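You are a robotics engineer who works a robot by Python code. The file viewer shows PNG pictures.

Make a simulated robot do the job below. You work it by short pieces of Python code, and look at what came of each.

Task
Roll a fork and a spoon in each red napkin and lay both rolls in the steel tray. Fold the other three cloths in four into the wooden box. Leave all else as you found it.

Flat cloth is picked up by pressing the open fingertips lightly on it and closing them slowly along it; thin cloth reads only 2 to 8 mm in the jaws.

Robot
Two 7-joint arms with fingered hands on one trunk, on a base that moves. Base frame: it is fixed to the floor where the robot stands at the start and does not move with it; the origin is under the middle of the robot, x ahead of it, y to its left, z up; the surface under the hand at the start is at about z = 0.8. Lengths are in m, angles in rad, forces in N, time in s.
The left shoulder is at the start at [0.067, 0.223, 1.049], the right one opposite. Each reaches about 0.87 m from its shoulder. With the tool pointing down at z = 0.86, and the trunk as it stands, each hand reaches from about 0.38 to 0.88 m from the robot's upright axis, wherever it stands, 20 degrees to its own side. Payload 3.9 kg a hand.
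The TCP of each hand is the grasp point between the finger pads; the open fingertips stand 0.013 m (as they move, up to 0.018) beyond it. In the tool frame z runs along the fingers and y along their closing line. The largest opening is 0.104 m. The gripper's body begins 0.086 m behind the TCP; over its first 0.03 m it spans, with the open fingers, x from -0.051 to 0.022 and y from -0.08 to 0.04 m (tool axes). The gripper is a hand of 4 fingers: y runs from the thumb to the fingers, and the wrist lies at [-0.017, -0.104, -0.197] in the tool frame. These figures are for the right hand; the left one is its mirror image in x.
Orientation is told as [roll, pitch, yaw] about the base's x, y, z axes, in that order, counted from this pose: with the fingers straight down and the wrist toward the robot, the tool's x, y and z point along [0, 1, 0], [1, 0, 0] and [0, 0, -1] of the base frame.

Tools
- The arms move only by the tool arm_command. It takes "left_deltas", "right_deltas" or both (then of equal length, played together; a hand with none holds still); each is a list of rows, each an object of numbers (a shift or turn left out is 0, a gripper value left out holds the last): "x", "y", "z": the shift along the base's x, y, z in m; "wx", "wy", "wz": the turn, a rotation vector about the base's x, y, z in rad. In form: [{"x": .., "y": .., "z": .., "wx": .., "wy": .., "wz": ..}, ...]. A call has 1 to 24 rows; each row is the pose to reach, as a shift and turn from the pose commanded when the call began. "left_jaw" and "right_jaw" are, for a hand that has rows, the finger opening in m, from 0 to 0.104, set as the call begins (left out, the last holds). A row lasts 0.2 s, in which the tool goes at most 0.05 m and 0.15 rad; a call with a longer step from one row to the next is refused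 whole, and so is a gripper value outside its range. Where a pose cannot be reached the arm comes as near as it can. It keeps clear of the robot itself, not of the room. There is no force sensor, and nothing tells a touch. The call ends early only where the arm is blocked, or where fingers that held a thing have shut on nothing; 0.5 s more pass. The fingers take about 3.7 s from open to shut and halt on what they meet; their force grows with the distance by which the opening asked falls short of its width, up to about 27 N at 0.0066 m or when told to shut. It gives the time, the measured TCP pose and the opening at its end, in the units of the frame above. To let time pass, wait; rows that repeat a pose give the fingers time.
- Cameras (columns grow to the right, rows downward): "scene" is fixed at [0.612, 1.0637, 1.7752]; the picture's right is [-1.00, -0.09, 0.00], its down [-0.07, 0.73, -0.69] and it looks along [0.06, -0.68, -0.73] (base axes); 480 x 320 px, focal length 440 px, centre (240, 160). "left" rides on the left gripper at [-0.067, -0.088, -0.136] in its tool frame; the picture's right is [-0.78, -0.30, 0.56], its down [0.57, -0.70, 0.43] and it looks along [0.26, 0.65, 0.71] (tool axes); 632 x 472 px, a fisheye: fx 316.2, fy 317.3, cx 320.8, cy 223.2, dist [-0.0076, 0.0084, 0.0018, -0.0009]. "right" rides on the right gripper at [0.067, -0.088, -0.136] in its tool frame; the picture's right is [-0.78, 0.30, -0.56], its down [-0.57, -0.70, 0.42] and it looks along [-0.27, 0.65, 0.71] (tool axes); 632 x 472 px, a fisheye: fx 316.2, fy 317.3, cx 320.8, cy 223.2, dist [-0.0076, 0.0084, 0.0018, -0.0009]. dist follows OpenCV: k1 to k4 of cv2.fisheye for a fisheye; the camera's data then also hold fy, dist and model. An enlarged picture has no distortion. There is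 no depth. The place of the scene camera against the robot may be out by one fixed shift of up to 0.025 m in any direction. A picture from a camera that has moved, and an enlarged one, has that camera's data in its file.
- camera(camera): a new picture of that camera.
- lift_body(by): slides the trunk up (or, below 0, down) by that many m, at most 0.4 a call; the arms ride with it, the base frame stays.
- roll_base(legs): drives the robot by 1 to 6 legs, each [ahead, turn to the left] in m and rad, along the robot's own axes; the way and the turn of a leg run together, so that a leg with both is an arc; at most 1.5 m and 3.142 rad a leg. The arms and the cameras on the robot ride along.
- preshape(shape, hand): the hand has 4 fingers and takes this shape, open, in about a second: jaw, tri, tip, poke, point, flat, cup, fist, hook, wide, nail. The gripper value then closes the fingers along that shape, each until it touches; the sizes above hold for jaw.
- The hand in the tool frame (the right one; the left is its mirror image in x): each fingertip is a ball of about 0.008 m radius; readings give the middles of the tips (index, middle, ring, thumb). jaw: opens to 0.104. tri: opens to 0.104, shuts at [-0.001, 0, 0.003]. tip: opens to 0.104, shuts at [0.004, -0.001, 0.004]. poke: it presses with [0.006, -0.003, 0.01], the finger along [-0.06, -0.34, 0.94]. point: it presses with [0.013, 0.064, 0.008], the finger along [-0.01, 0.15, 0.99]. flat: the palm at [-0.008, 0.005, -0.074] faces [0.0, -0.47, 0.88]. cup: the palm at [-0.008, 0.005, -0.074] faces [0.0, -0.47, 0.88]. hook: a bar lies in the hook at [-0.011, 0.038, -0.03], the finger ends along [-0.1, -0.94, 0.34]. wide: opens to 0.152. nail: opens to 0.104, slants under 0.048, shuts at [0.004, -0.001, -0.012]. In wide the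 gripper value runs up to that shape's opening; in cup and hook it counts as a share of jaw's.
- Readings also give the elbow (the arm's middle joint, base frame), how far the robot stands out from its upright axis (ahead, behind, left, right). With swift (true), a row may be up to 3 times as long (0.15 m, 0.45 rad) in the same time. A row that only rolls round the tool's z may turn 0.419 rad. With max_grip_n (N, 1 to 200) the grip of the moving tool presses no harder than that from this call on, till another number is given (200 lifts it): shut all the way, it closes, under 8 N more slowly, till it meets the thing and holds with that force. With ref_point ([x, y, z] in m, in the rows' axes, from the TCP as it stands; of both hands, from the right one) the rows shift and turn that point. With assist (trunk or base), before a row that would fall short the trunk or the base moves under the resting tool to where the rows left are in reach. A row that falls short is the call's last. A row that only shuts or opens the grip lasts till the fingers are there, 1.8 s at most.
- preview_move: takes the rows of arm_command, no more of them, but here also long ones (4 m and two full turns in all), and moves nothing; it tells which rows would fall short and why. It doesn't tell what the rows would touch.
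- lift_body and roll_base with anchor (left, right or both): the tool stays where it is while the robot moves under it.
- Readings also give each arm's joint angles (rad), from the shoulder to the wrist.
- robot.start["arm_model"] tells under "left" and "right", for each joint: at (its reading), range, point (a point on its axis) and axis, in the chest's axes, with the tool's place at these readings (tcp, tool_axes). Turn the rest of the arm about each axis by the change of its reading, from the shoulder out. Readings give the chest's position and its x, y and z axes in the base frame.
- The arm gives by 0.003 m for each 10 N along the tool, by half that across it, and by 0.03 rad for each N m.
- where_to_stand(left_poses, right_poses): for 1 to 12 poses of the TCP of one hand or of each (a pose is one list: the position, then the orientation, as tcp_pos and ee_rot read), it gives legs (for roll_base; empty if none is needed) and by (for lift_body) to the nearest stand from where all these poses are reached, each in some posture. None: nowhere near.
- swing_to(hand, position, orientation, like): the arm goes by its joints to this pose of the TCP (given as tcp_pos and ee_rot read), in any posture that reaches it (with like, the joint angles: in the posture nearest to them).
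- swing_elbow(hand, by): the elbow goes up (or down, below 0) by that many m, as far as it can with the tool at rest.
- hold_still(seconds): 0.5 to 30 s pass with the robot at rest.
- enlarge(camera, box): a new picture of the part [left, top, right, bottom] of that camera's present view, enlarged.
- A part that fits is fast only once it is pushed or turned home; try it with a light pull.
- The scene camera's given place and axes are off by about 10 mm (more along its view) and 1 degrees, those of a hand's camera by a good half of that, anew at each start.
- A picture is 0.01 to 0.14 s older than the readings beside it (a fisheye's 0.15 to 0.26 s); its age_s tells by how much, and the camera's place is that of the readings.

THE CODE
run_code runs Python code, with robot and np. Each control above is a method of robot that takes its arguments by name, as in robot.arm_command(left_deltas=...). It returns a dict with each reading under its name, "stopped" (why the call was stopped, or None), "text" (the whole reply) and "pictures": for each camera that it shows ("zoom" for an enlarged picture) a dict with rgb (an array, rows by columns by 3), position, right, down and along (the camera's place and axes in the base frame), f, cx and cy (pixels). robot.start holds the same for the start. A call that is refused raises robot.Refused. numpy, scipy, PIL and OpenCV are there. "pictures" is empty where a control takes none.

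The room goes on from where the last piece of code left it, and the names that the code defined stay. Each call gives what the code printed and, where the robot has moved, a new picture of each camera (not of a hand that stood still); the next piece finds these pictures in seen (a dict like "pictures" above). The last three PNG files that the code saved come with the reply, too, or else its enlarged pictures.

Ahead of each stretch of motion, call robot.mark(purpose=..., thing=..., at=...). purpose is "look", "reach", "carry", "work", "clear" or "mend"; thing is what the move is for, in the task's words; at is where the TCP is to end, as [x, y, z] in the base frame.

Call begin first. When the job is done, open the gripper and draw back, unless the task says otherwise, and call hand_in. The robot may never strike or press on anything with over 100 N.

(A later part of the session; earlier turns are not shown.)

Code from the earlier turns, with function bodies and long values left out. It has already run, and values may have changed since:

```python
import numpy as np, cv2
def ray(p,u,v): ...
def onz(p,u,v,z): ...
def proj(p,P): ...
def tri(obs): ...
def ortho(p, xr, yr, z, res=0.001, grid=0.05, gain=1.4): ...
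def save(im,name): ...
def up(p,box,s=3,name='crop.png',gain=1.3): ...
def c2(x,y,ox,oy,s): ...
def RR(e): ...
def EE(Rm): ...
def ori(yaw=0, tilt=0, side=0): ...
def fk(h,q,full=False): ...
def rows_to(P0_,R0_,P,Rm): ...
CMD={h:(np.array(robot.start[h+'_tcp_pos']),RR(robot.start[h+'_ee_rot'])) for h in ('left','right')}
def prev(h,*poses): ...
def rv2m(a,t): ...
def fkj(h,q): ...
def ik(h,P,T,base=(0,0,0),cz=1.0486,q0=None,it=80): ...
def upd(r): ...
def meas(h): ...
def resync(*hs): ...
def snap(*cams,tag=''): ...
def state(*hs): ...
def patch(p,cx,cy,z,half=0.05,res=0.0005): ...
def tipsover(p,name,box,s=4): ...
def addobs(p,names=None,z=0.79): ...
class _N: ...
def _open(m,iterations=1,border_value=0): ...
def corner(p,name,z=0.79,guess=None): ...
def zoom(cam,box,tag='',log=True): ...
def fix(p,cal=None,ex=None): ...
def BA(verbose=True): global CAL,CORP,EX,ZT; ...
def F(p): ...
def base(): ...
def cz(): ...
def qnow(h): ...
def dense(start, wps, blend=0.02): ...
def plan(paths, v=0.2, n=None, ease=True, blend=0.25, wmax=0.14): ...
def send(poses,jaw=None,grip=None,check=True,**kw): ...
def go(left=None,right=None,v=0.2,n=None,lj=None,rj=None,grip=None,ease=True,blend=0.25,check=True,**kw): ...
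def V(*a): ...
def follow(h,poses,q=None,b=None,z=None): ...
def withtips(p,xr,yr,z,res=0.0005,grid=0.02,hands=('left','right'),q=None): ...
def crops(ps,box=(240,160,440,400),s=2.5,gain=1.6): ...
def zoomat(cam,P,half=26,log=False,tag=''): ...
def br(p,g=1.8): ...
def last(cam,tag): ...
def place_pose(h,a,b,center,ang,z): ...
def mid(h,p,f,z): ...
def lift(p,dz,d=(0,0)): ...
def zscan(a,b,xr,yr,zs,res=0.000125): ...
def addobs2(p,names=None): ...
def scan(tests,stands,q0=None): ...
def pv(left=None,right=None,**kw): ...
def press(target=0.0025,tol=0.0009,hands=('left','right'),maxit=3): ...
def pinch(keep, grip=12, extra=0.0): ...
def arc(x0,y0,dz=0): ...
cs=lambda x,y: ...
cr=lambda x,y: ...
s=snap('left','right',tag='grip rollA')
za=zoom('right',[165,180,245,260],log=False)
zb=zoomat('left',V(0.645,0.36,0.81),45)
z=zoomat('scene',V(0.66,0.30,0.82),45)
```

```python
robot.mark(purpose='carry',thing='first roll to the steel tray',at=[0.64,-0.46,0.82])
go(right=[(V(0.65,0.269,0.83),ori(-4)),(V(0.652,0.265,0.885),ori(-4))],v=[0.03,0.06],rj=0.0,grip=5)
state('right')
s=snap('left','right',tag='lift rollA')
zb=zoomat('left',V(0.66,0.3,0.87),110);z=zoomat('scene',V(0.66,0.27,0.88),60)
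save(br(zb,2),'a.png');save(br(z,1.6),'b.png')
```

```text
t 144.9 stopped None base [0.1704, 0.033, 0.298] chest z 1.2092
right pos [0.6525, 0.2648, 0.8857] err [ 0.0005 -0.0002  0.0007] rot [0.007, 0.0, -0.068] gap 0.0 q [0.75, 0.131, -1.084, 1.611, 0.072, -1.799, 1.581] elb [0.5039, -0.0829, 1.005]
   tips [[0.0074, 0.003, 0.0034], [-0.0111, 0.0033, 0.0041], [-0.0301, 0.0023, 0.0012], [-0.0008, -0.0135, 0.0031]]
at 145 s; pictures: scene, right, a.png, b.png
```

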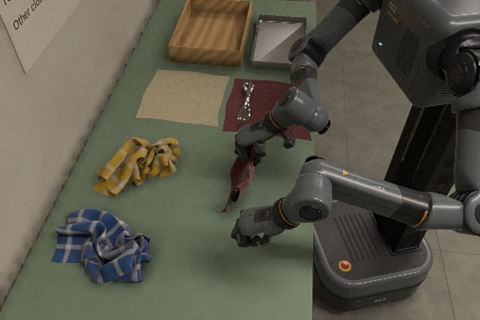

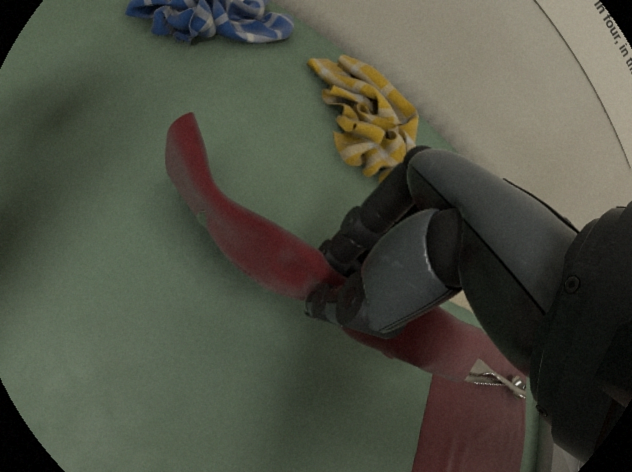

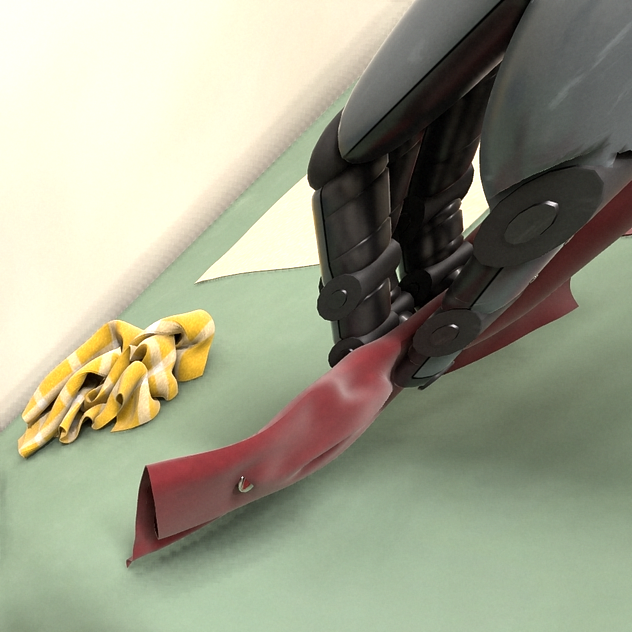

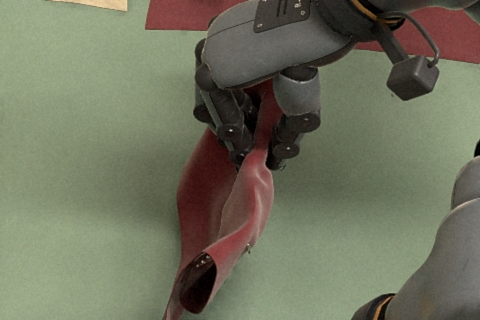

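```python
go(right=(V(0.652,0.24,0.915),ori(2)),v=0.08)
upd(robot.roll_base(legs=[[-0.085,-0.45]])); resync(); state()
go(right=[(V(0.61,-0.25,0.92),ori(-5)),(V(0.607,-0.458,0.905),ori(4))],left=[(V(0.70,0.16,0.9),ori(-15)),(V(0.69,0.06,0.89),ori(-5))],v=[0.16,0.14])
state()
s=snap('left','right',tag='over tray')
z=zoom('scene',[230,0,330,87],log=False);save(br(z,1.5),'a.png')
```

```text
t 151.1 stopped None base [0.0887, 0.0263, -0.15] chest z 1.208
left pos [0.7044, 0.2694, 0.9007] err [0. 0. 0.] rot [0.0, 0.0, -0.539] gap 0.0182 q [0.159, 0.874, -0.131, 1.904, 0.922, -1.182, 0.012] elb [0.2941, 0.4388, 1.0269]
   tips [[-0.0087, 0.0172, 0.0051], [0.0104, 0.0173, 0.004], [0.0304, -0.0067, -0.0536], [-0.0004, -0.0179, 0.003]]
right pos [0.6102, 0.0026, 0.916] err [0. 0. 0.] rot [0.004, -0.005, -0.417] gap 0.0 q [0.782, 0.274, -1.087, 1.806, 0.169, -1.819, 1.527] elb [0.343, -0.2631, 1.0181]
   tips [[0.0074, 0.003, 0.0034], [-0.0111, 0.0033, 0.0041], [-0.0301, 0.0023, 0.0012], [-0.0008, -0.0135, 0.0031]]
t 155.1 stopped None base [0.0888, 0.0263, -0.152] chest z 1.2084
left pos [0.6894, 0.0596, 0.8901] err [-0.0006 -0.0004  0.0001] rot [0.0, 0.002, -0.087] gap 0.0182 q [0.407, 0.45, -0.595, 1.874, 0.143, -1.47, 0.84] elb [0.3491, 0.313, 0.9739]
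   tips [[-0.0087, 0.0172, 0.0051], [0.0104, 0.0173, 0.004], [0.0304, -0.0067, -0.0536], [-0.0004, -0.0179, 0.003]]
right pos [0.607, -0.4579, 0.9048] err [ 0.      0.0001 -0.0002] rot [-0.005, 0.002, 0.064] gap 0.0 q [0.267, 1.312, -0.436, 1.817, 1.122, -0.84, 0.279] elb [0.1531, -0.4861, 1.1351]
   tips [[0.0074, 0.003, 0.0034], [-0.0111, 0.0033, 0.0041], [-0.0301, 0.0023, 0.0012], [-0.0008, -0.0135, 0.0031]]
at 155 s; pictures: scene, right, left, a.png
```

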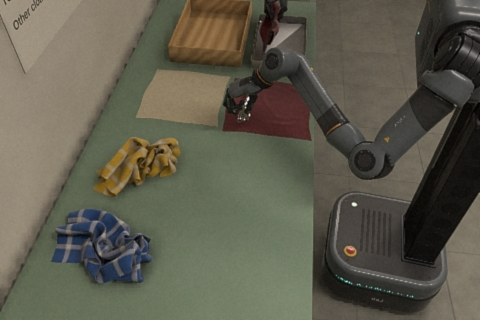

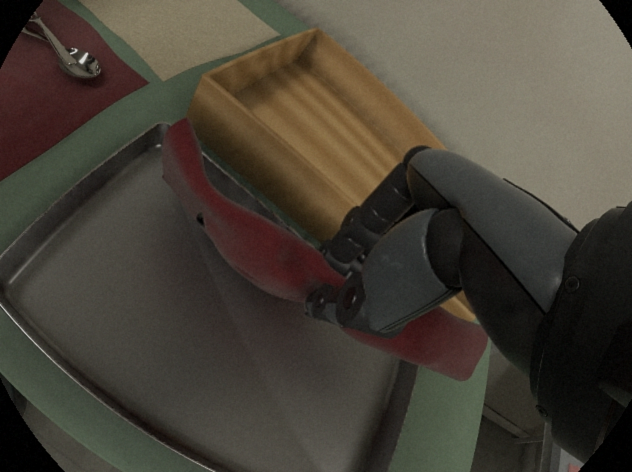

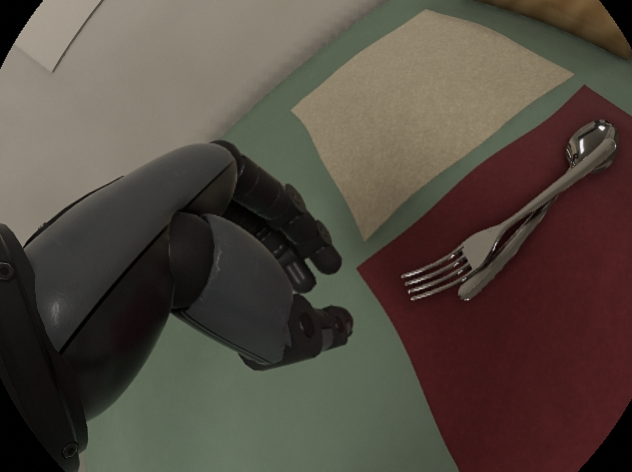

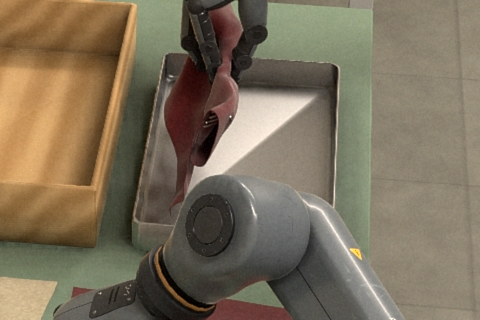

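```python
addobs2(s['right']);addobs2(s['left'])
save(np.vstack([withtips(s['right'],(0.46,0.74),(-0.68,-0.26),0.827,q=fix(s['right']),res=0.0005),withtips(s['right'],(0.54,0.70),(-0.68,-0.26),0.90,q=fix(s['right']),res=0.0005)]),'b.png')
print(tri([(fix(s['right']),188,119),(fix(z),211,107)]),tri([(fix(s['right']),163,178),(fix(z),197,167)]))
```

```text
107 right over tray  B_fr[1.7 0.2] C_fr[0.7 0.9] C_nr[1.6 1.6]
106 left over tray  C_fl[-0.3  0.4] C_fr[-4.4  1.1] C_nr[-1.   3.2]
(array([ 0.6139, -0.3449,  0.9286]), [0.0008, 0.0008]) (array([ 0.6214, -0.3398,  0.8627]), [0.002, 0.002])
at 155 s; pictures: b.png
```

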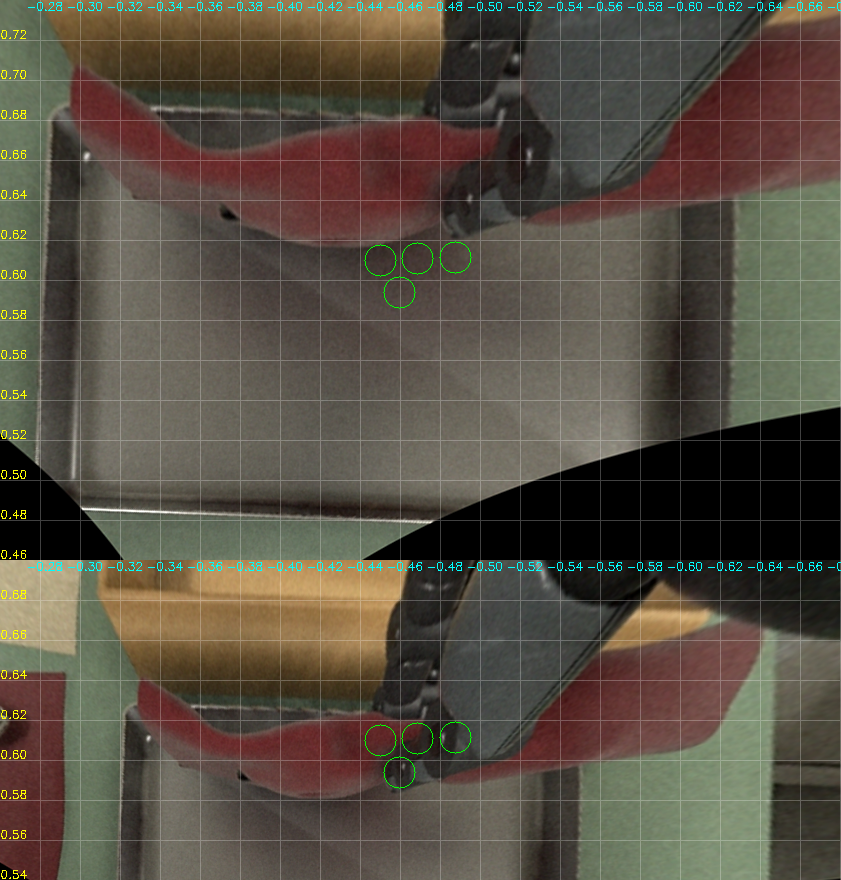

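```python
go(right=[(V(0.588,-0.436,0.872),ori(2)),(V(0.598,-0.435,0.85),ori(2)),(V(0.622,-0.436,0.835),ori(2)),(V(0.645,-0.437,0.828),ori(2))],v=[0.08,0.05,0.04,0.04])
state('right')
s=snap('left','right',tag='lay rollA')
z=zoom('scene',[235,5,325,65],log=False);save(br(z,1.5),'a.png')
za=zoomat('right',V(0.63,-0.39,0.82),120);save(br(za,2.2),'b.png')
```

```text
t 158.9 stopped None base [0.0888, 0.0263, -0.152] chest z 1.2089
right pos [0.6448, -0.4367, 0.8274] err [-0.0002  0.0003 -0.0006] rot [0.0, 0.003, 0.037] gap 0.0 q [0.382, 1.084, -0.606, 1.607, 0.935, -0.78, 0.314] elb [0.194, -0.4592, 1.084]
   tips [[0.0074, 0.003, 0.0034], [-0.0111, 0.0033, 0.0041], [-0.0301, 0.0023, 0.0012], [-0.0008, -0.0135, 0.0031]]
at 159 s; pictures: scene, right, a.png, b.png
```

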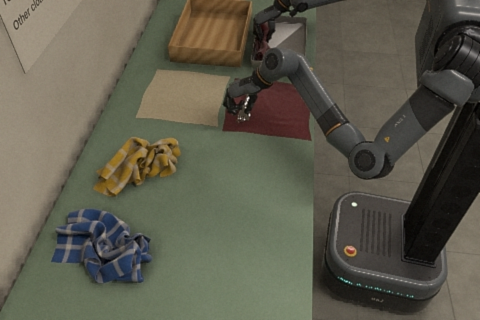

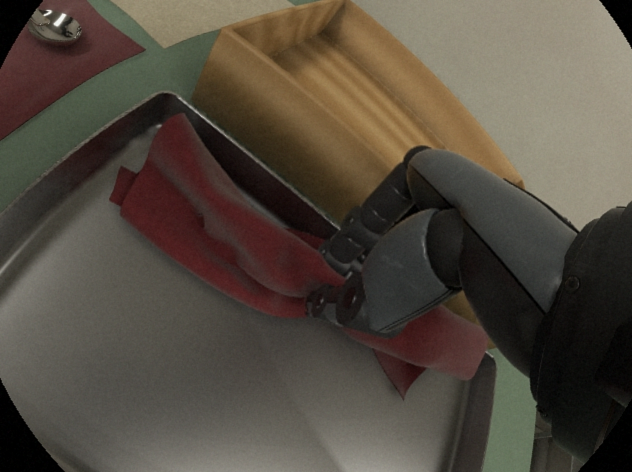

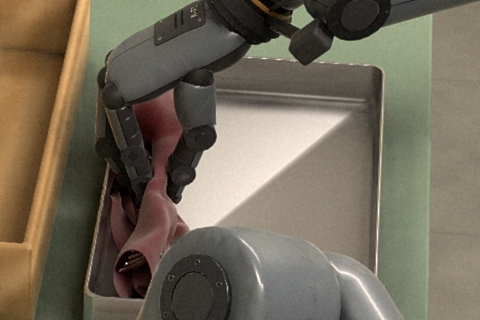

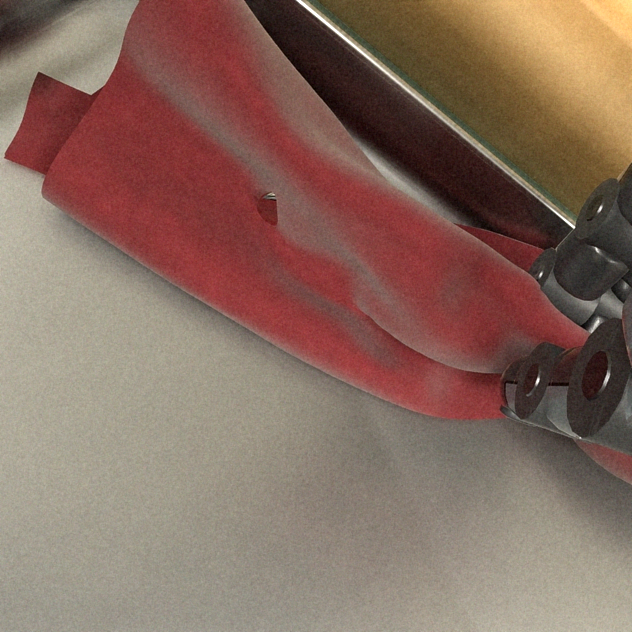

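```python
robot.mark(purpose='work',thing='first roll: last quarter turn onto its tail',at=[0.624,-0.436,0.82])
go(right=[(V(0.636,-0.437,0.824),ori(2,20)),(V(0.624,-0.437,0.821),ori(2,38))],v=0.04)
state('right')
z=zoom('scene',[235,5,325,65],log=False);save(br(z,1.5),'a.png')
s=snap('right',tag='rolled A')
robot.mark(purpose='clear',thing='first roll',at=[0.6,-0.42,0.90])
go(right=[(V(0.624,-0.437,0.825),ori(2,33)),(V(0.624,-0.437,0.834),ori(2,25))],n=7,ease=False,rj=0.045)
go(right=[(V(0.618,-0.437,0.865),ori(2,15)),(V(0.62,-0.42,0.90),ori(0,0))],v=[0.06,0.1])
state('right')
s=snap('right',tag='after A')
z=zoom('scene',[235,5,325,65],log=False);save(br(z,1.5),'b.png')
save(withtips(s['right'],(0.48,0.72),(-0.64,-0.26),0.812,q=fix(s['right']),res=0.0004),'c.png')
```

```text
t 160.6 stopped None base [0.0888, 0.0263, -0.152] chest z 1.2091
right pos [0.6237, -0.4369, 0.8246] err [-0.0003  0.0001  0.0036] rot [-0.003, -0.67, 0.042] gap 0.0 q [-0.117, 0.773, -0.257, 1.632, 0.353, -0.012, 0.374] elb [0.0869, -0.399, 0.996]
   tips [[0.0074, 0.003, 0.0034], [-0.0111, 0.0033, 0.0041], [-0.0301, 0.0023, 0.0012], [-0.0006, -0.0128, 0.0034]]
t 165.1 stopped None base [0.0888, 0.0263, -0.152] chest z 1.2083
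right pos [0.6201, -0.4197, 0.9005] err [0.0001 0.0003 0.0005] rot [-0.003, 0.002, 0.004] gap 0.0446 q [0.332, 1.265, -0.531, 1.868, 0.953, -0.878, 0.496] elb [0.1679, -0.4809, 1.1251]
   tips [[0.0094, 0.0299, 0.0041], [-0.011, 0.0301, 0.0038], [-0.0322, 0.0316, 0.0002], [-0.0007, -0.0306, 0.0028]]
at 165 s; pictures: scene, right, a.png, b.png, c.png
```

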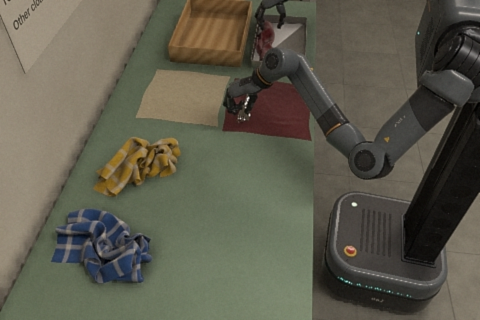

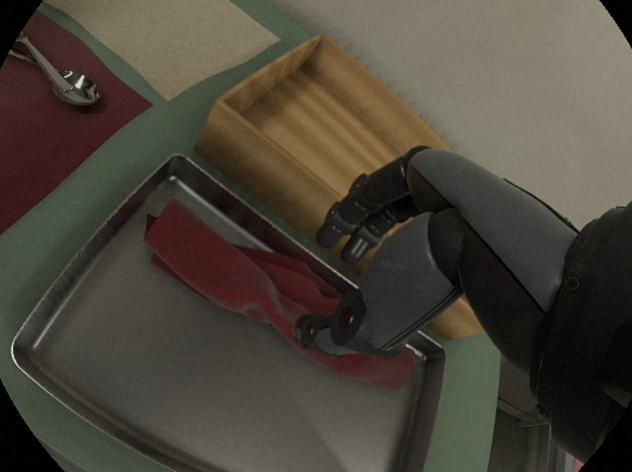

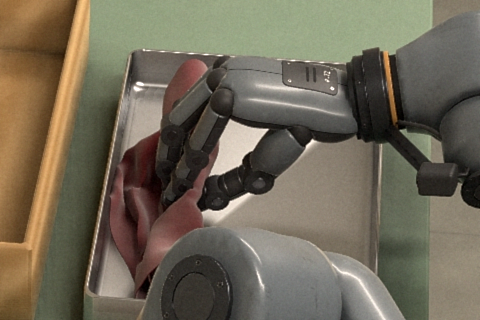

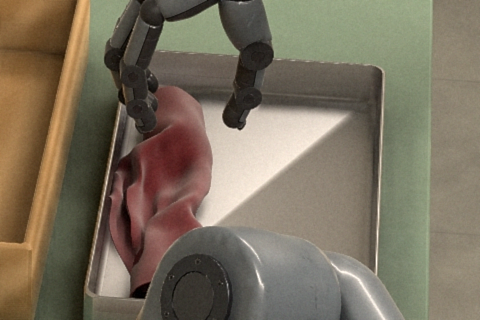

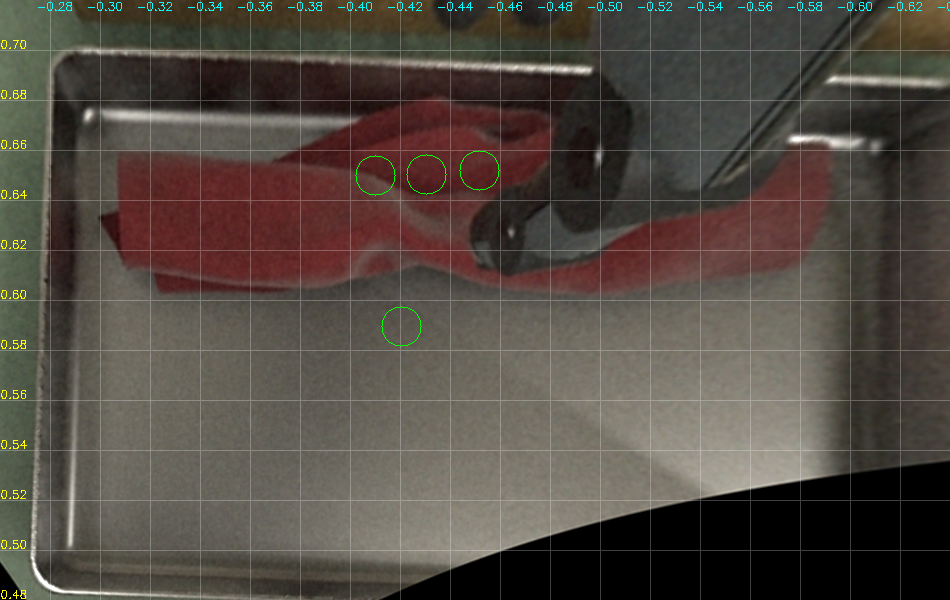

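```python
za=zoomat('right',V(0.64,-0.41,0.815),85);save(br(za,2.4),'a.png')
z=zoom('scene',[248,15,293,65],log=False);save(br(z,1.7),'b.png')
```

```text
at 165 s; pictures: a.png, b.png
```

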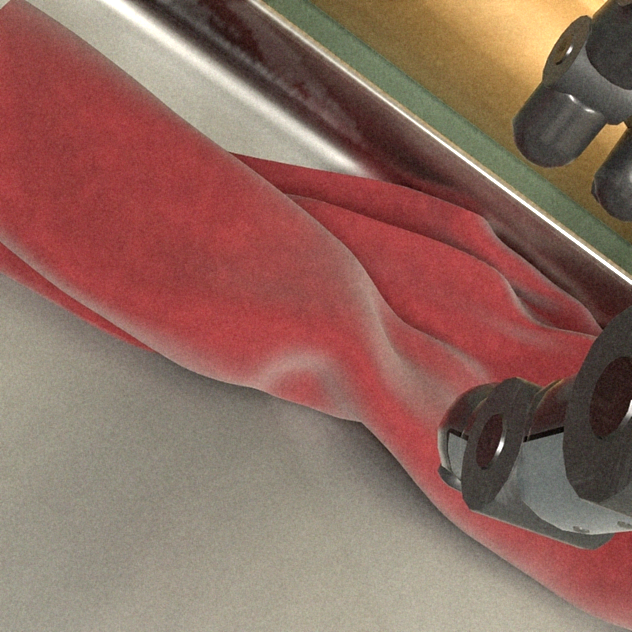

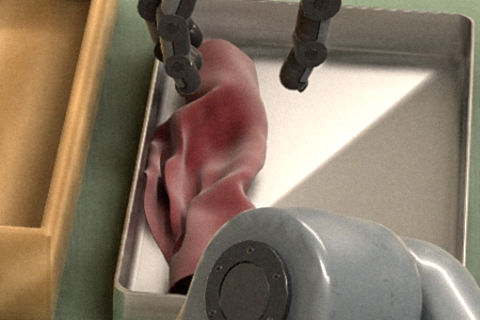

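```python
robot.mark(purpose='mend',thing='first roll: rehang its tail',at=[0.626,-0.43,0.814])
go(right=[(V(0.624,-0.43,0.85),ori(-1)),(V(0.624,-0.43,0.8145),ori(-1))],left=[(V(0.72,0.05,0.86),ori(0)),(V(0.727,0.045,0.84),ori(0))],v=[0.1,0.05],rj=0.044,lj=0.032)
state('right')
z=zoom('scene',[245,10,305,70],log=False);z0=br(z,1.7)
go(right=CMD['right'],n=1,rj=0.008,grip=8)
state('right')
z=zoom('scene',[245,10,305,70],log=False);save(np.hstack([z0,br(z,1.7)]),'a.png')
za=zoomat('right',V(0.63,-0.41,0.815),130);save(br(za,2.4),'b.png')
```

```text
t 167.2 stopped None base [0.0887, 0.0263, -0.152] chest z 1.2081
right pos [0.6237, -0.4295, 0.8162] err [-0.0003  0.0005  0.0017] rot [-0.003, -0.005, -0.014] gap 0.044 q [0.305, 1.115, -0.618, 1.688, 0.817, -0.747, 0.471] elb [0.175, -0.4629, 1.083]
   tips [[0.0094, 0.0299, 0.0041], [-0.0109, 0.0287, 0.0042], [-0.0317, 0.0301, 0.0004], [-0.0007, -0.0306, 0.0028]]
t 168.7 stopped None base [0.0888, 0.0263, -0.152] chest z 1.2081
right pos [0.6241, -0.4288, 0.8162] err [0.0001 0.0012 0.0017] rot [-0.003, 0.002, -0.012] gap 0.0094 q [0.309, 1.115, -0.62, 1.686, 0.824, -0.752, 0.466] elb [0.176, -0.463, 1.083]
   tips [[0.0084, 0.011, 0.0039], [-0.0103, 0.0112, 0.0043], [-0.0301, 0.0081, 0.0012], [0.0008, -0.0126, 0.0023]]
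at 169 s; pictures: scene, right, left, a.png, b.png
```

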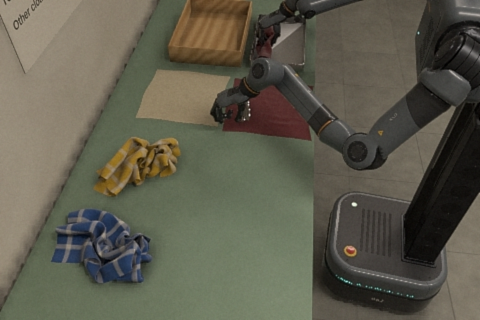

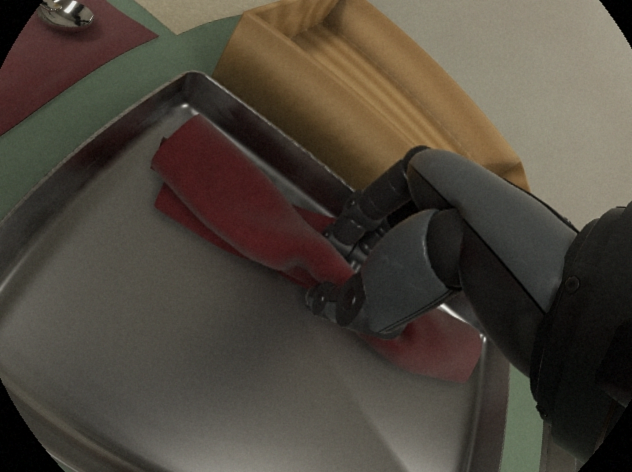

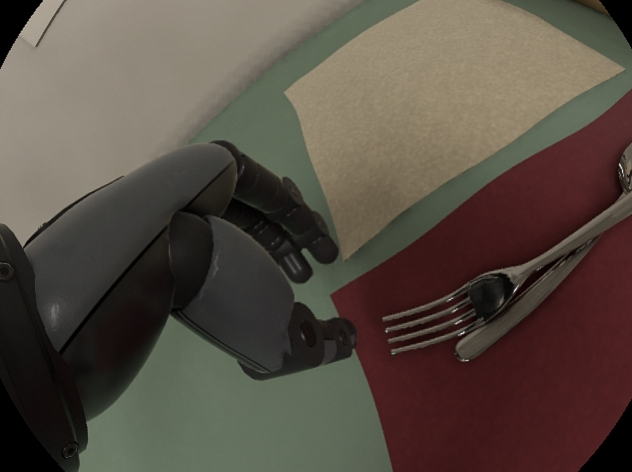

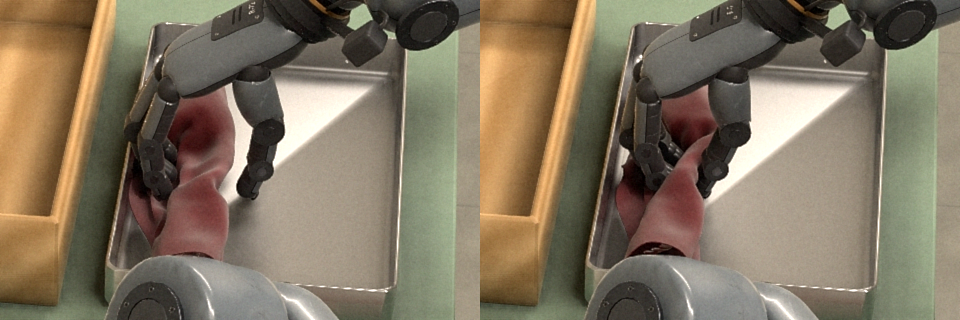

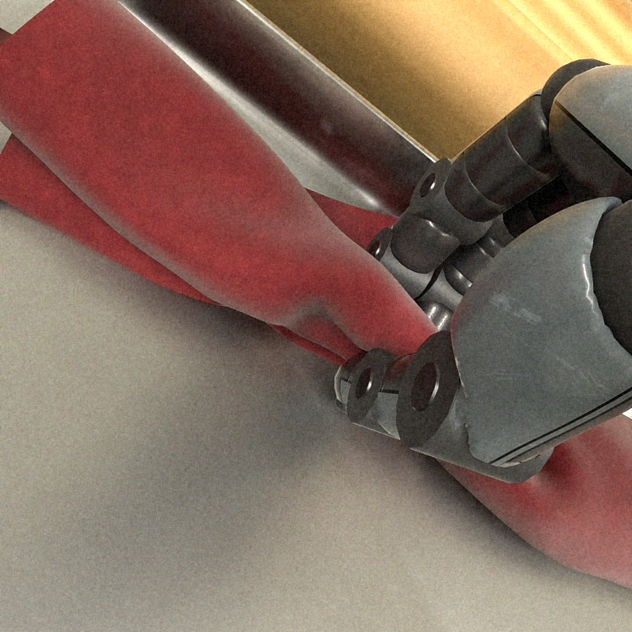

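```python
go(right=[(V(0.62,-0.43,0.835),ori(-1,-5)),(V(0.585,-0.432,0.885),ori(-1,-38))],v=[0.03,0.06])
state('right')
z=zoom('scene',[245,5,305,65],log=False);save(br(z,1.7),'a.png')
za=zoomat('right',V(0.585,-0.40,0.88),150);save(br(za,2.4),'b.png')
zb=zoom('left',[540,0,632,130],log=False);save(br(zb,2),'c.png')
```

```text
t 173.0 stopped None base [0.0888, 0.0263, -0.152] chest z 1.208
right pos [0.5855, -0.4316, 0.885] err [0.0005 0.0004 0.    ] rot [0.003, 0.667, -0.019] gap 0.0082 q [0.761, 1.044, -0.747, 1.408, 1.265, -1.559, 0.269] elb [0.2721, -0.4461, 1.1249]
   tips [[0.0084, 0.011, 0.0039], [-0.0108, 0.011, 0.0052], [-0.0308, 0.0123, 0.0009], [0.0006, -0.013, 0.0039]]
at 173 s; pictures: scene, right, a.png, b.png, c.png
```

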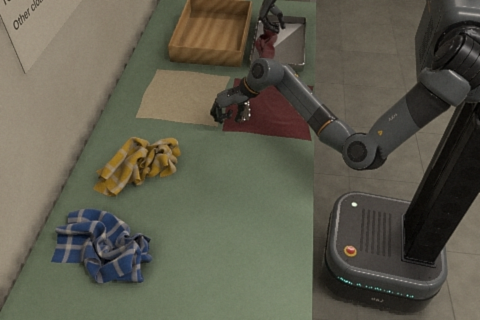

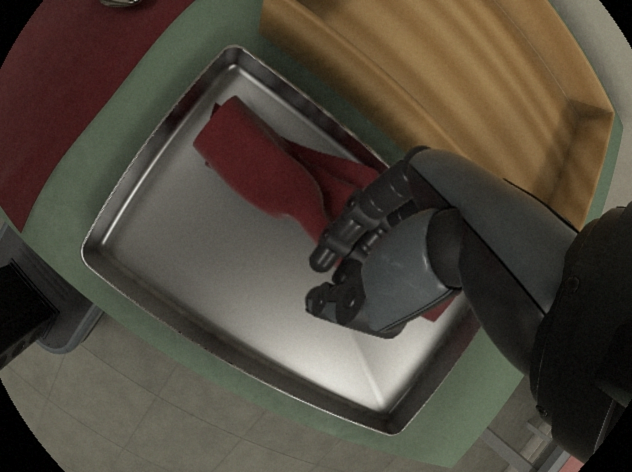

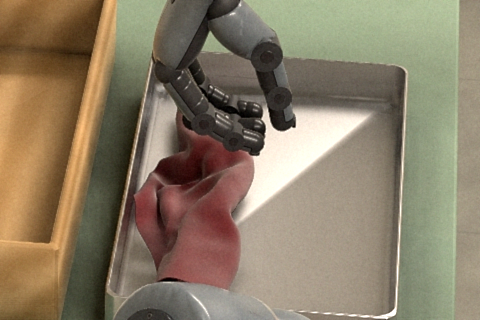

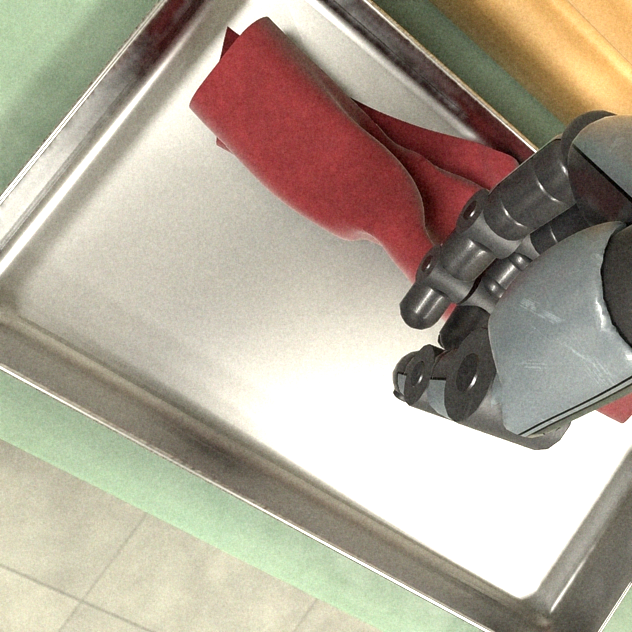

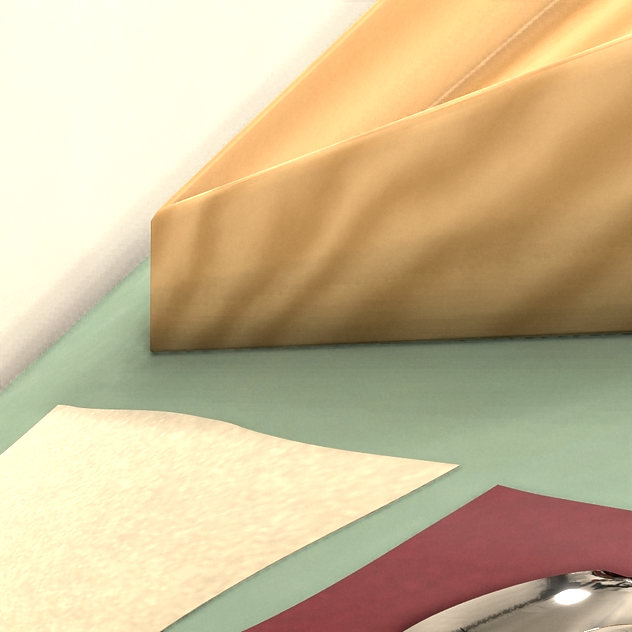

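```python
robot.mark(purpose='reach',thing='far corners of the right red napkin',at=[0.711,-0.207,0.81])
go(right=(V(0.65,-0.56+0.2,0.915),ori(-2,-12)),v=0.15,rj=0.032)
s=snap('right',tag='A2');save(withtips(s['right'],(0.48,0.72),(-0.64,-0.26),0.812,q=fix(s['right']),res=0.0004),'c.png')
upd(robot.preshape(shape='tri',hand='right'))
go(right=[(V(0.70,-0.23,0.89),ori(-3)),(V(0.711,-0.206,0.835),ori(-3))],left=[(V(0.726,0.046,0.837),ori(-3))]*2,rj=0.032,n=13)
state()
s=snap('left','right',tag='pre flapB')
z=zoom('scene',[245,10,305,70],log=False);save(br(z,1.7),'a.png')
save(np.hstack([withtips(s['left'],(0.64,0.80),(-0.08,0.10),ZT,q=fix(s['left']),res=0.0004),withtips(s['right'],(0.64,0.80),(-0.26,-0.08),ZT,q=fix(s['right']),res=0.0004)]),'b.png')
```

```text
t 178.5 stopped None base [0.0888, 0.0263, -0.152] chest z 1.2076
left pos [0.7256, 0.0458, 0.8369] err [-0.0004 -0.0002 -0.0001] rot [-0.002, 0.0, -0.052] gap 0.031 q [0.461, 0.386, -0.641, 1.62, 0.099, -1.307, 0.885] elb [0.36, 0.2899, 0.974]
   tips [[-0.0092, 0.024, 0.0036], [0.011, 0.0236, 0.0044], [0.0304, -0.0067, -0.0536], [0.0001, -0.0251, 0.0032]]
right pos [0.7114, -0.2053, 0.8353] err [0.0004 0.0007 0.0003] rot [0.0, -0.002, -0.049] gap 0.0318 q [0.675, 0.698, -0.923, 1.599, 0.461, -1.054, 0.908] elb [0.2962, -0.3789, 1.0441]
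   tips [[0.0089, 0.0248, 0.0038], [-0.0112, 0.0233, 0.0036], [-0.0303, -0.0068, -0.0541], [0.0007, -0.0251, 0.0027]]
at 179 s; pictures: scene, right, left, c.png, a.png, b.png
```

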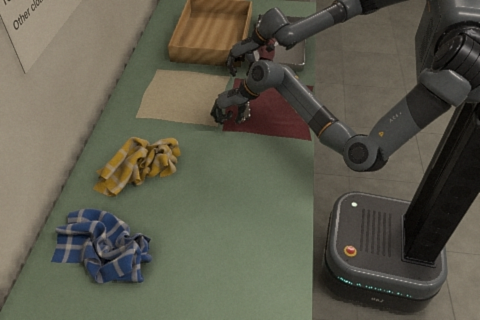

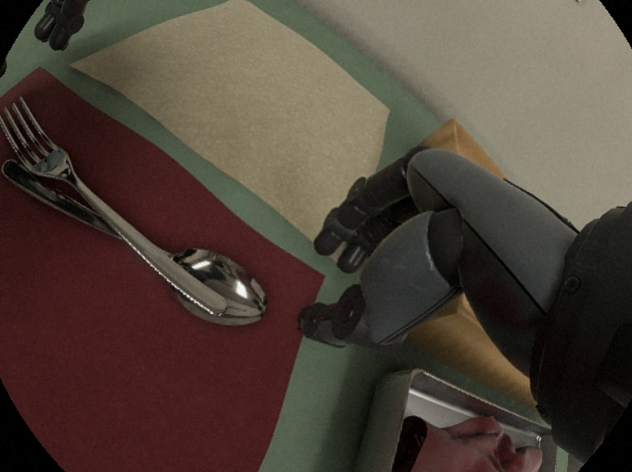

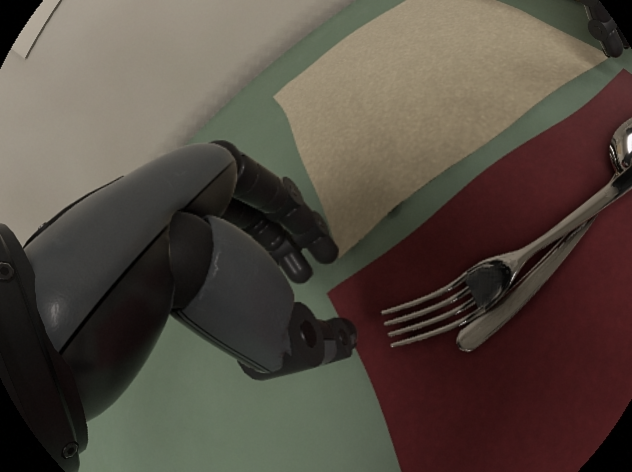

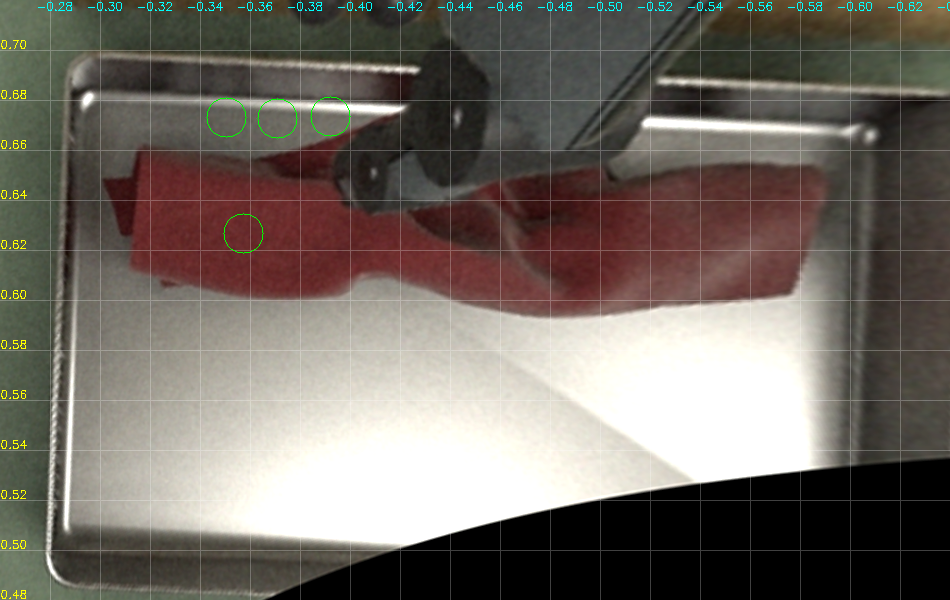

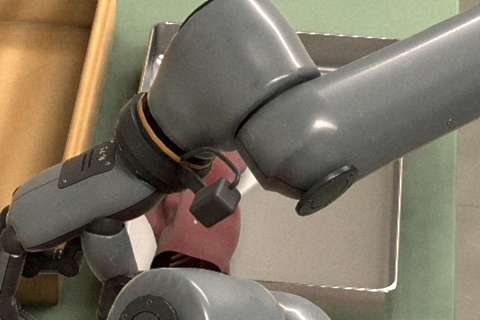

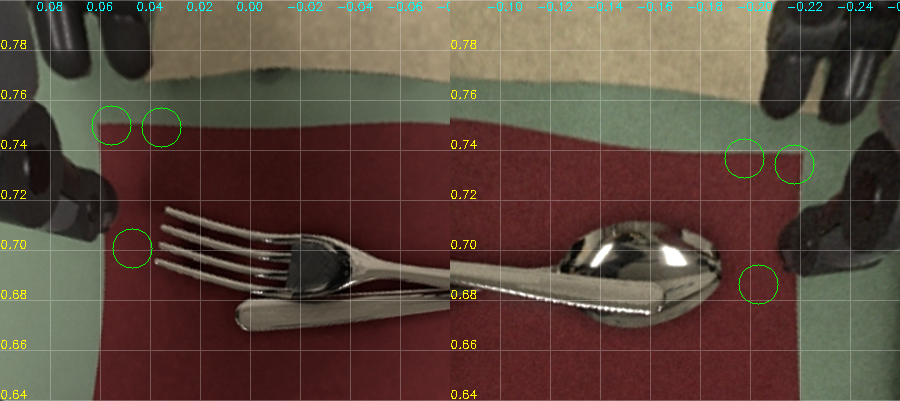

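```python
go(left=(V(0.7245,0.0455,0.808),ori(-3)),right=(V(0.711,-0.207,0.8085),ori(-3)),v=0.04)
press()
pinch({'left':-0.5,'right':-0.3})
s=snap('left','right',tag='closed flapB')
za=zoomat('right',meas('left')[0],40);zb=zoomat('left',meas('right')[0],40)
save(np.hstack([br(za,2.4),br(zb)]),'b.png')
```

```text
press {'left': (np.float64(0.8099), np.float64(0.0019)), 'right': (np.float64(0.812), np.float64(0.0025))}
left index-thumb 0.0105 middle-thumb 0.0105 gap 0.0 pos [0.7161, 0.0449, 0.8111]
right index-thumb 0.0138 middle-thumb 0.0112 gap 0.0 pos [0.7067, -0.2054, 0.813]
at 183 s; pictures: scene, right, left, b.png
```

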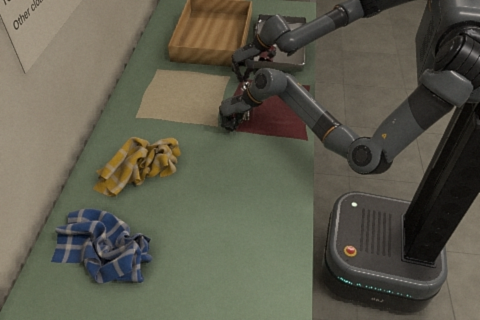

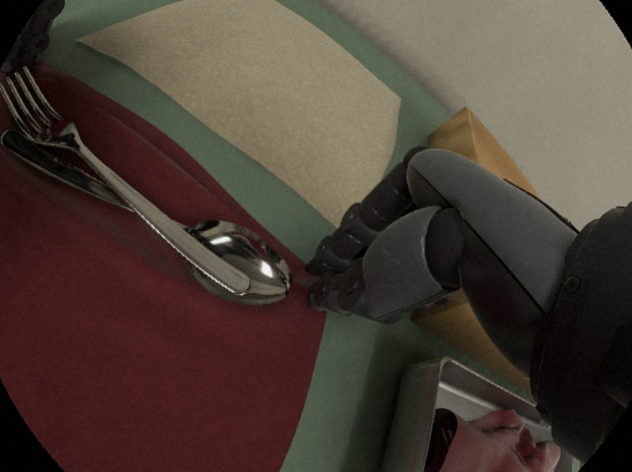

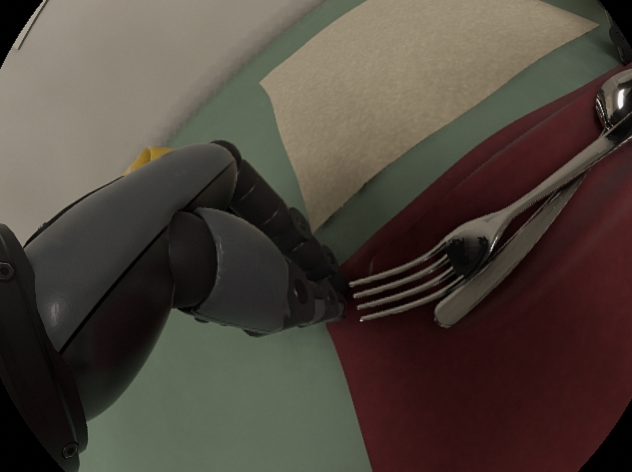

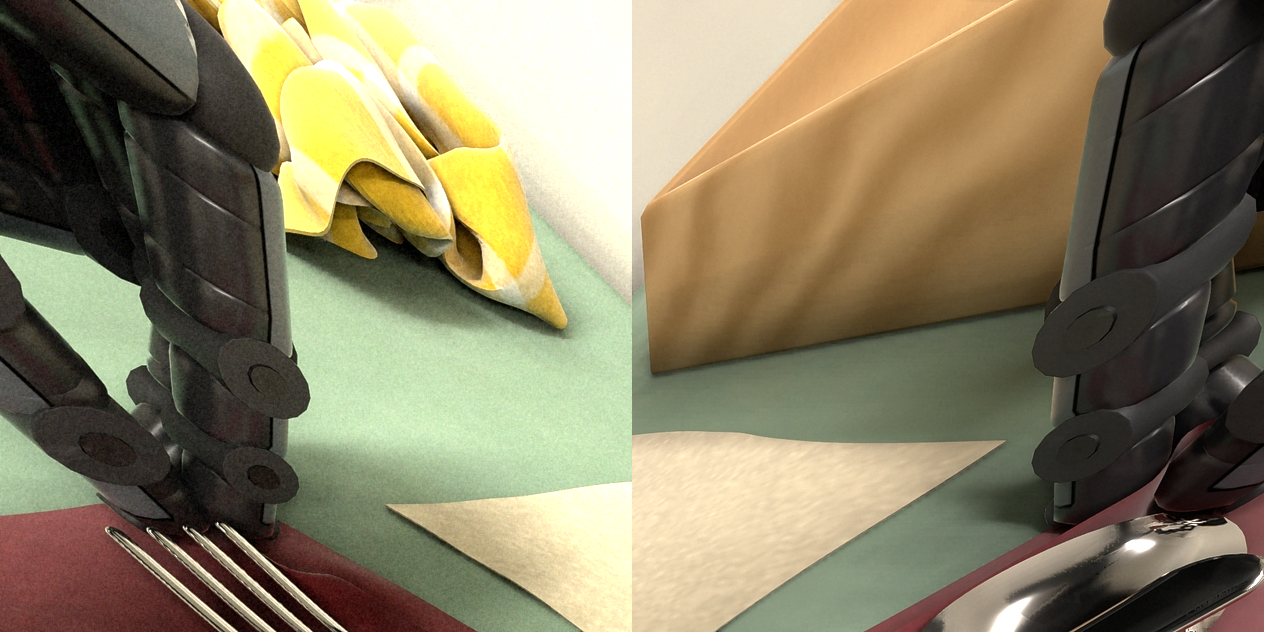

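```python
robot.mark(purpose='mend',thing='far left corner of the right napkin: pinch again',at=[0.72,0.045,0.807])
go(left=[(V(0.716,0.046,0.817),ori(-3)),(V(0.717,0.047,0.817),ori(-3))],n=7,ease=False,lj=0.038)
s=snap('left',tag='re flapB')
save(withtips(s['left'],(0.64,0.80),(-0.08,0.10),ZT,q=fix(s['left']),res=0.0003),'b.png')
```

```text
at 185 s; pictures: scene, left, b.png
```

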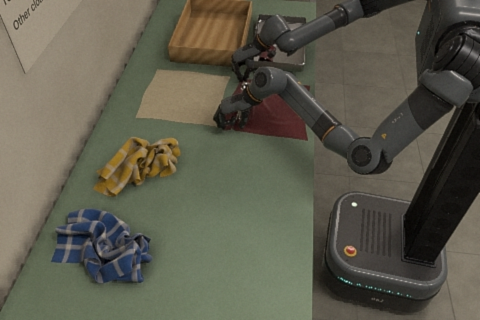

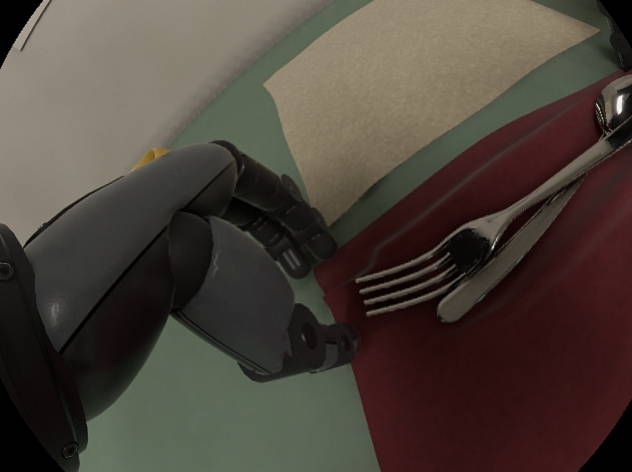

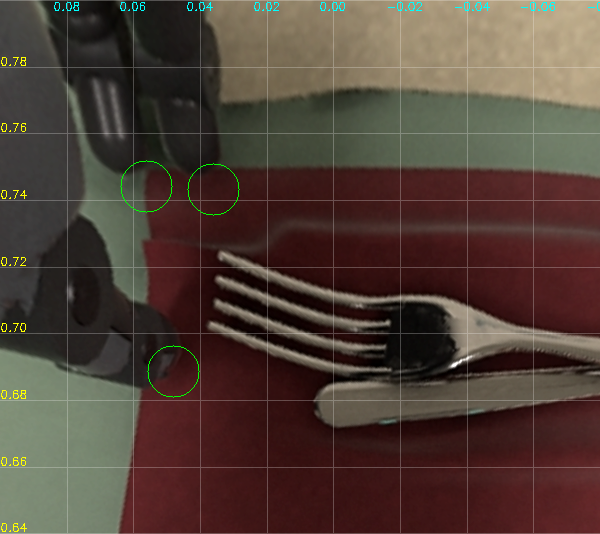

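```python
go(left=(V(0.718,0.044,0.807),ori(-3)),v=0.03)
press(target=0.003,hands=('left',))
go(left=CMD['left'],n=1,lj=0,grip=7)
state('left')
s=snap('left','right',tag='closed flapB2')
za=zoomat('right',meas('left')[0],40);zb=zoomat('left',meas('left')[0],70)
save(np.hstack([br(za,2.4),br(zb)]),'b.png')
```

```text
press {'left': (np.float64(0.8102), np.float64(0.0032))}
t 187.7 stopped None base [0.0888, 0.0263, -0.152] chest z 1.2082
left pos [0.7177, 0.0428, 0.8107] err [-0.0003 -0.0012  0.0037] rot [-0.003, -0.004, -0.053] gap 0.0 q [0.433, 0.38, -0.675, 1.583, 0.066, -1.246, 0.918] elb [0.3522, 0.2899, 0.9701]
   tips [[-0.0077, 0.0053, 0.0052], [0.0113, 0.0009, 0.0047], [0.0303, -0.0074, -0.0573], [0.0009, -0.0097, 0.0042]]
at 188 s; pictures: scene, left, b.png
```

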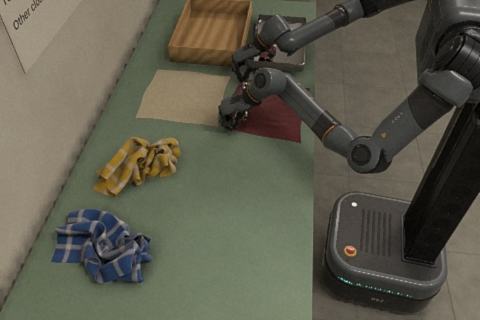

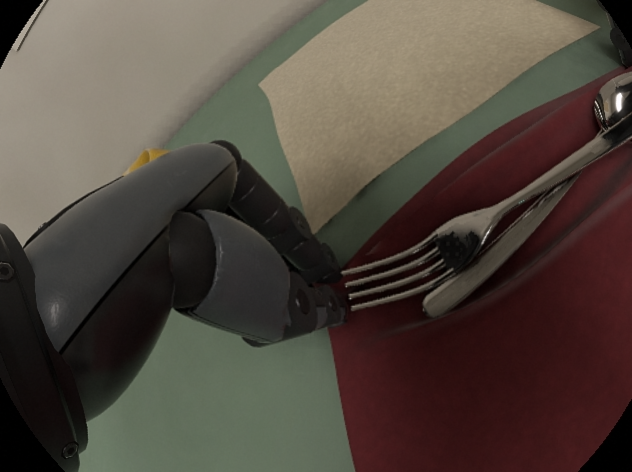

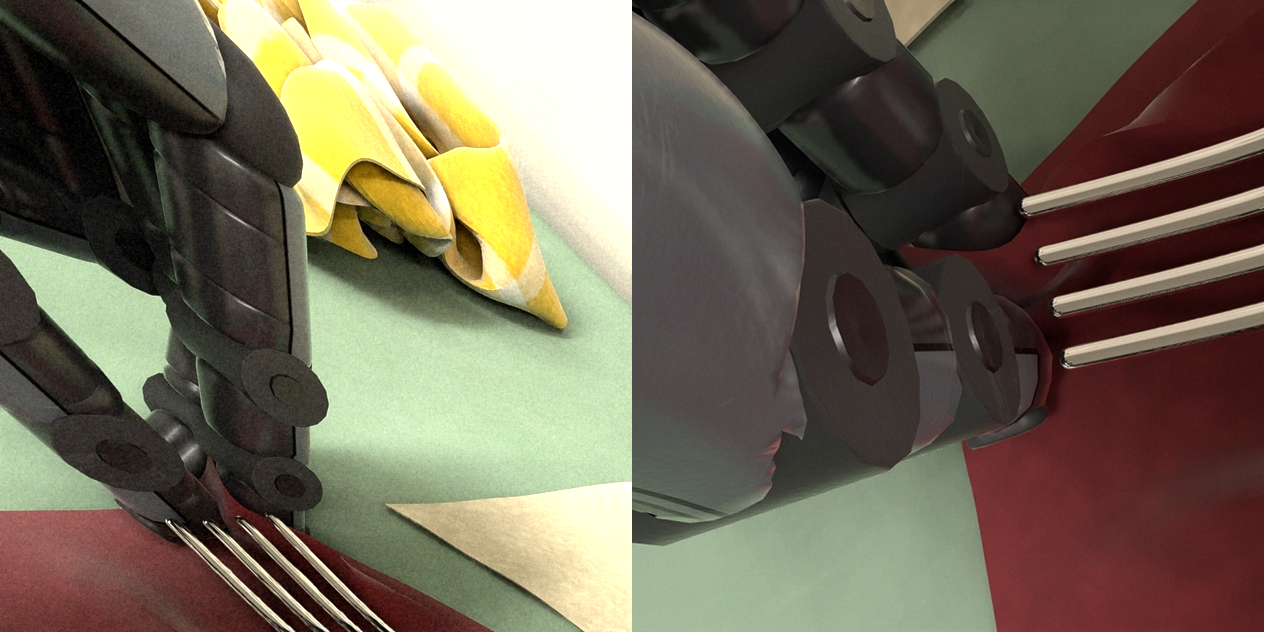

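```python
save(np.vstack([withtips(s['left'],(0.62,0.78),(-0.26,0.10),0.805,q=fix(s['left']),res=0.0004),withtips(s['right'],(0.62,0.78),(-0.26,0.10),0.805,q=fix(s['right']),res=0.0004)]),'b.png')
```

```text
at 188 s; pictures: b.png
```

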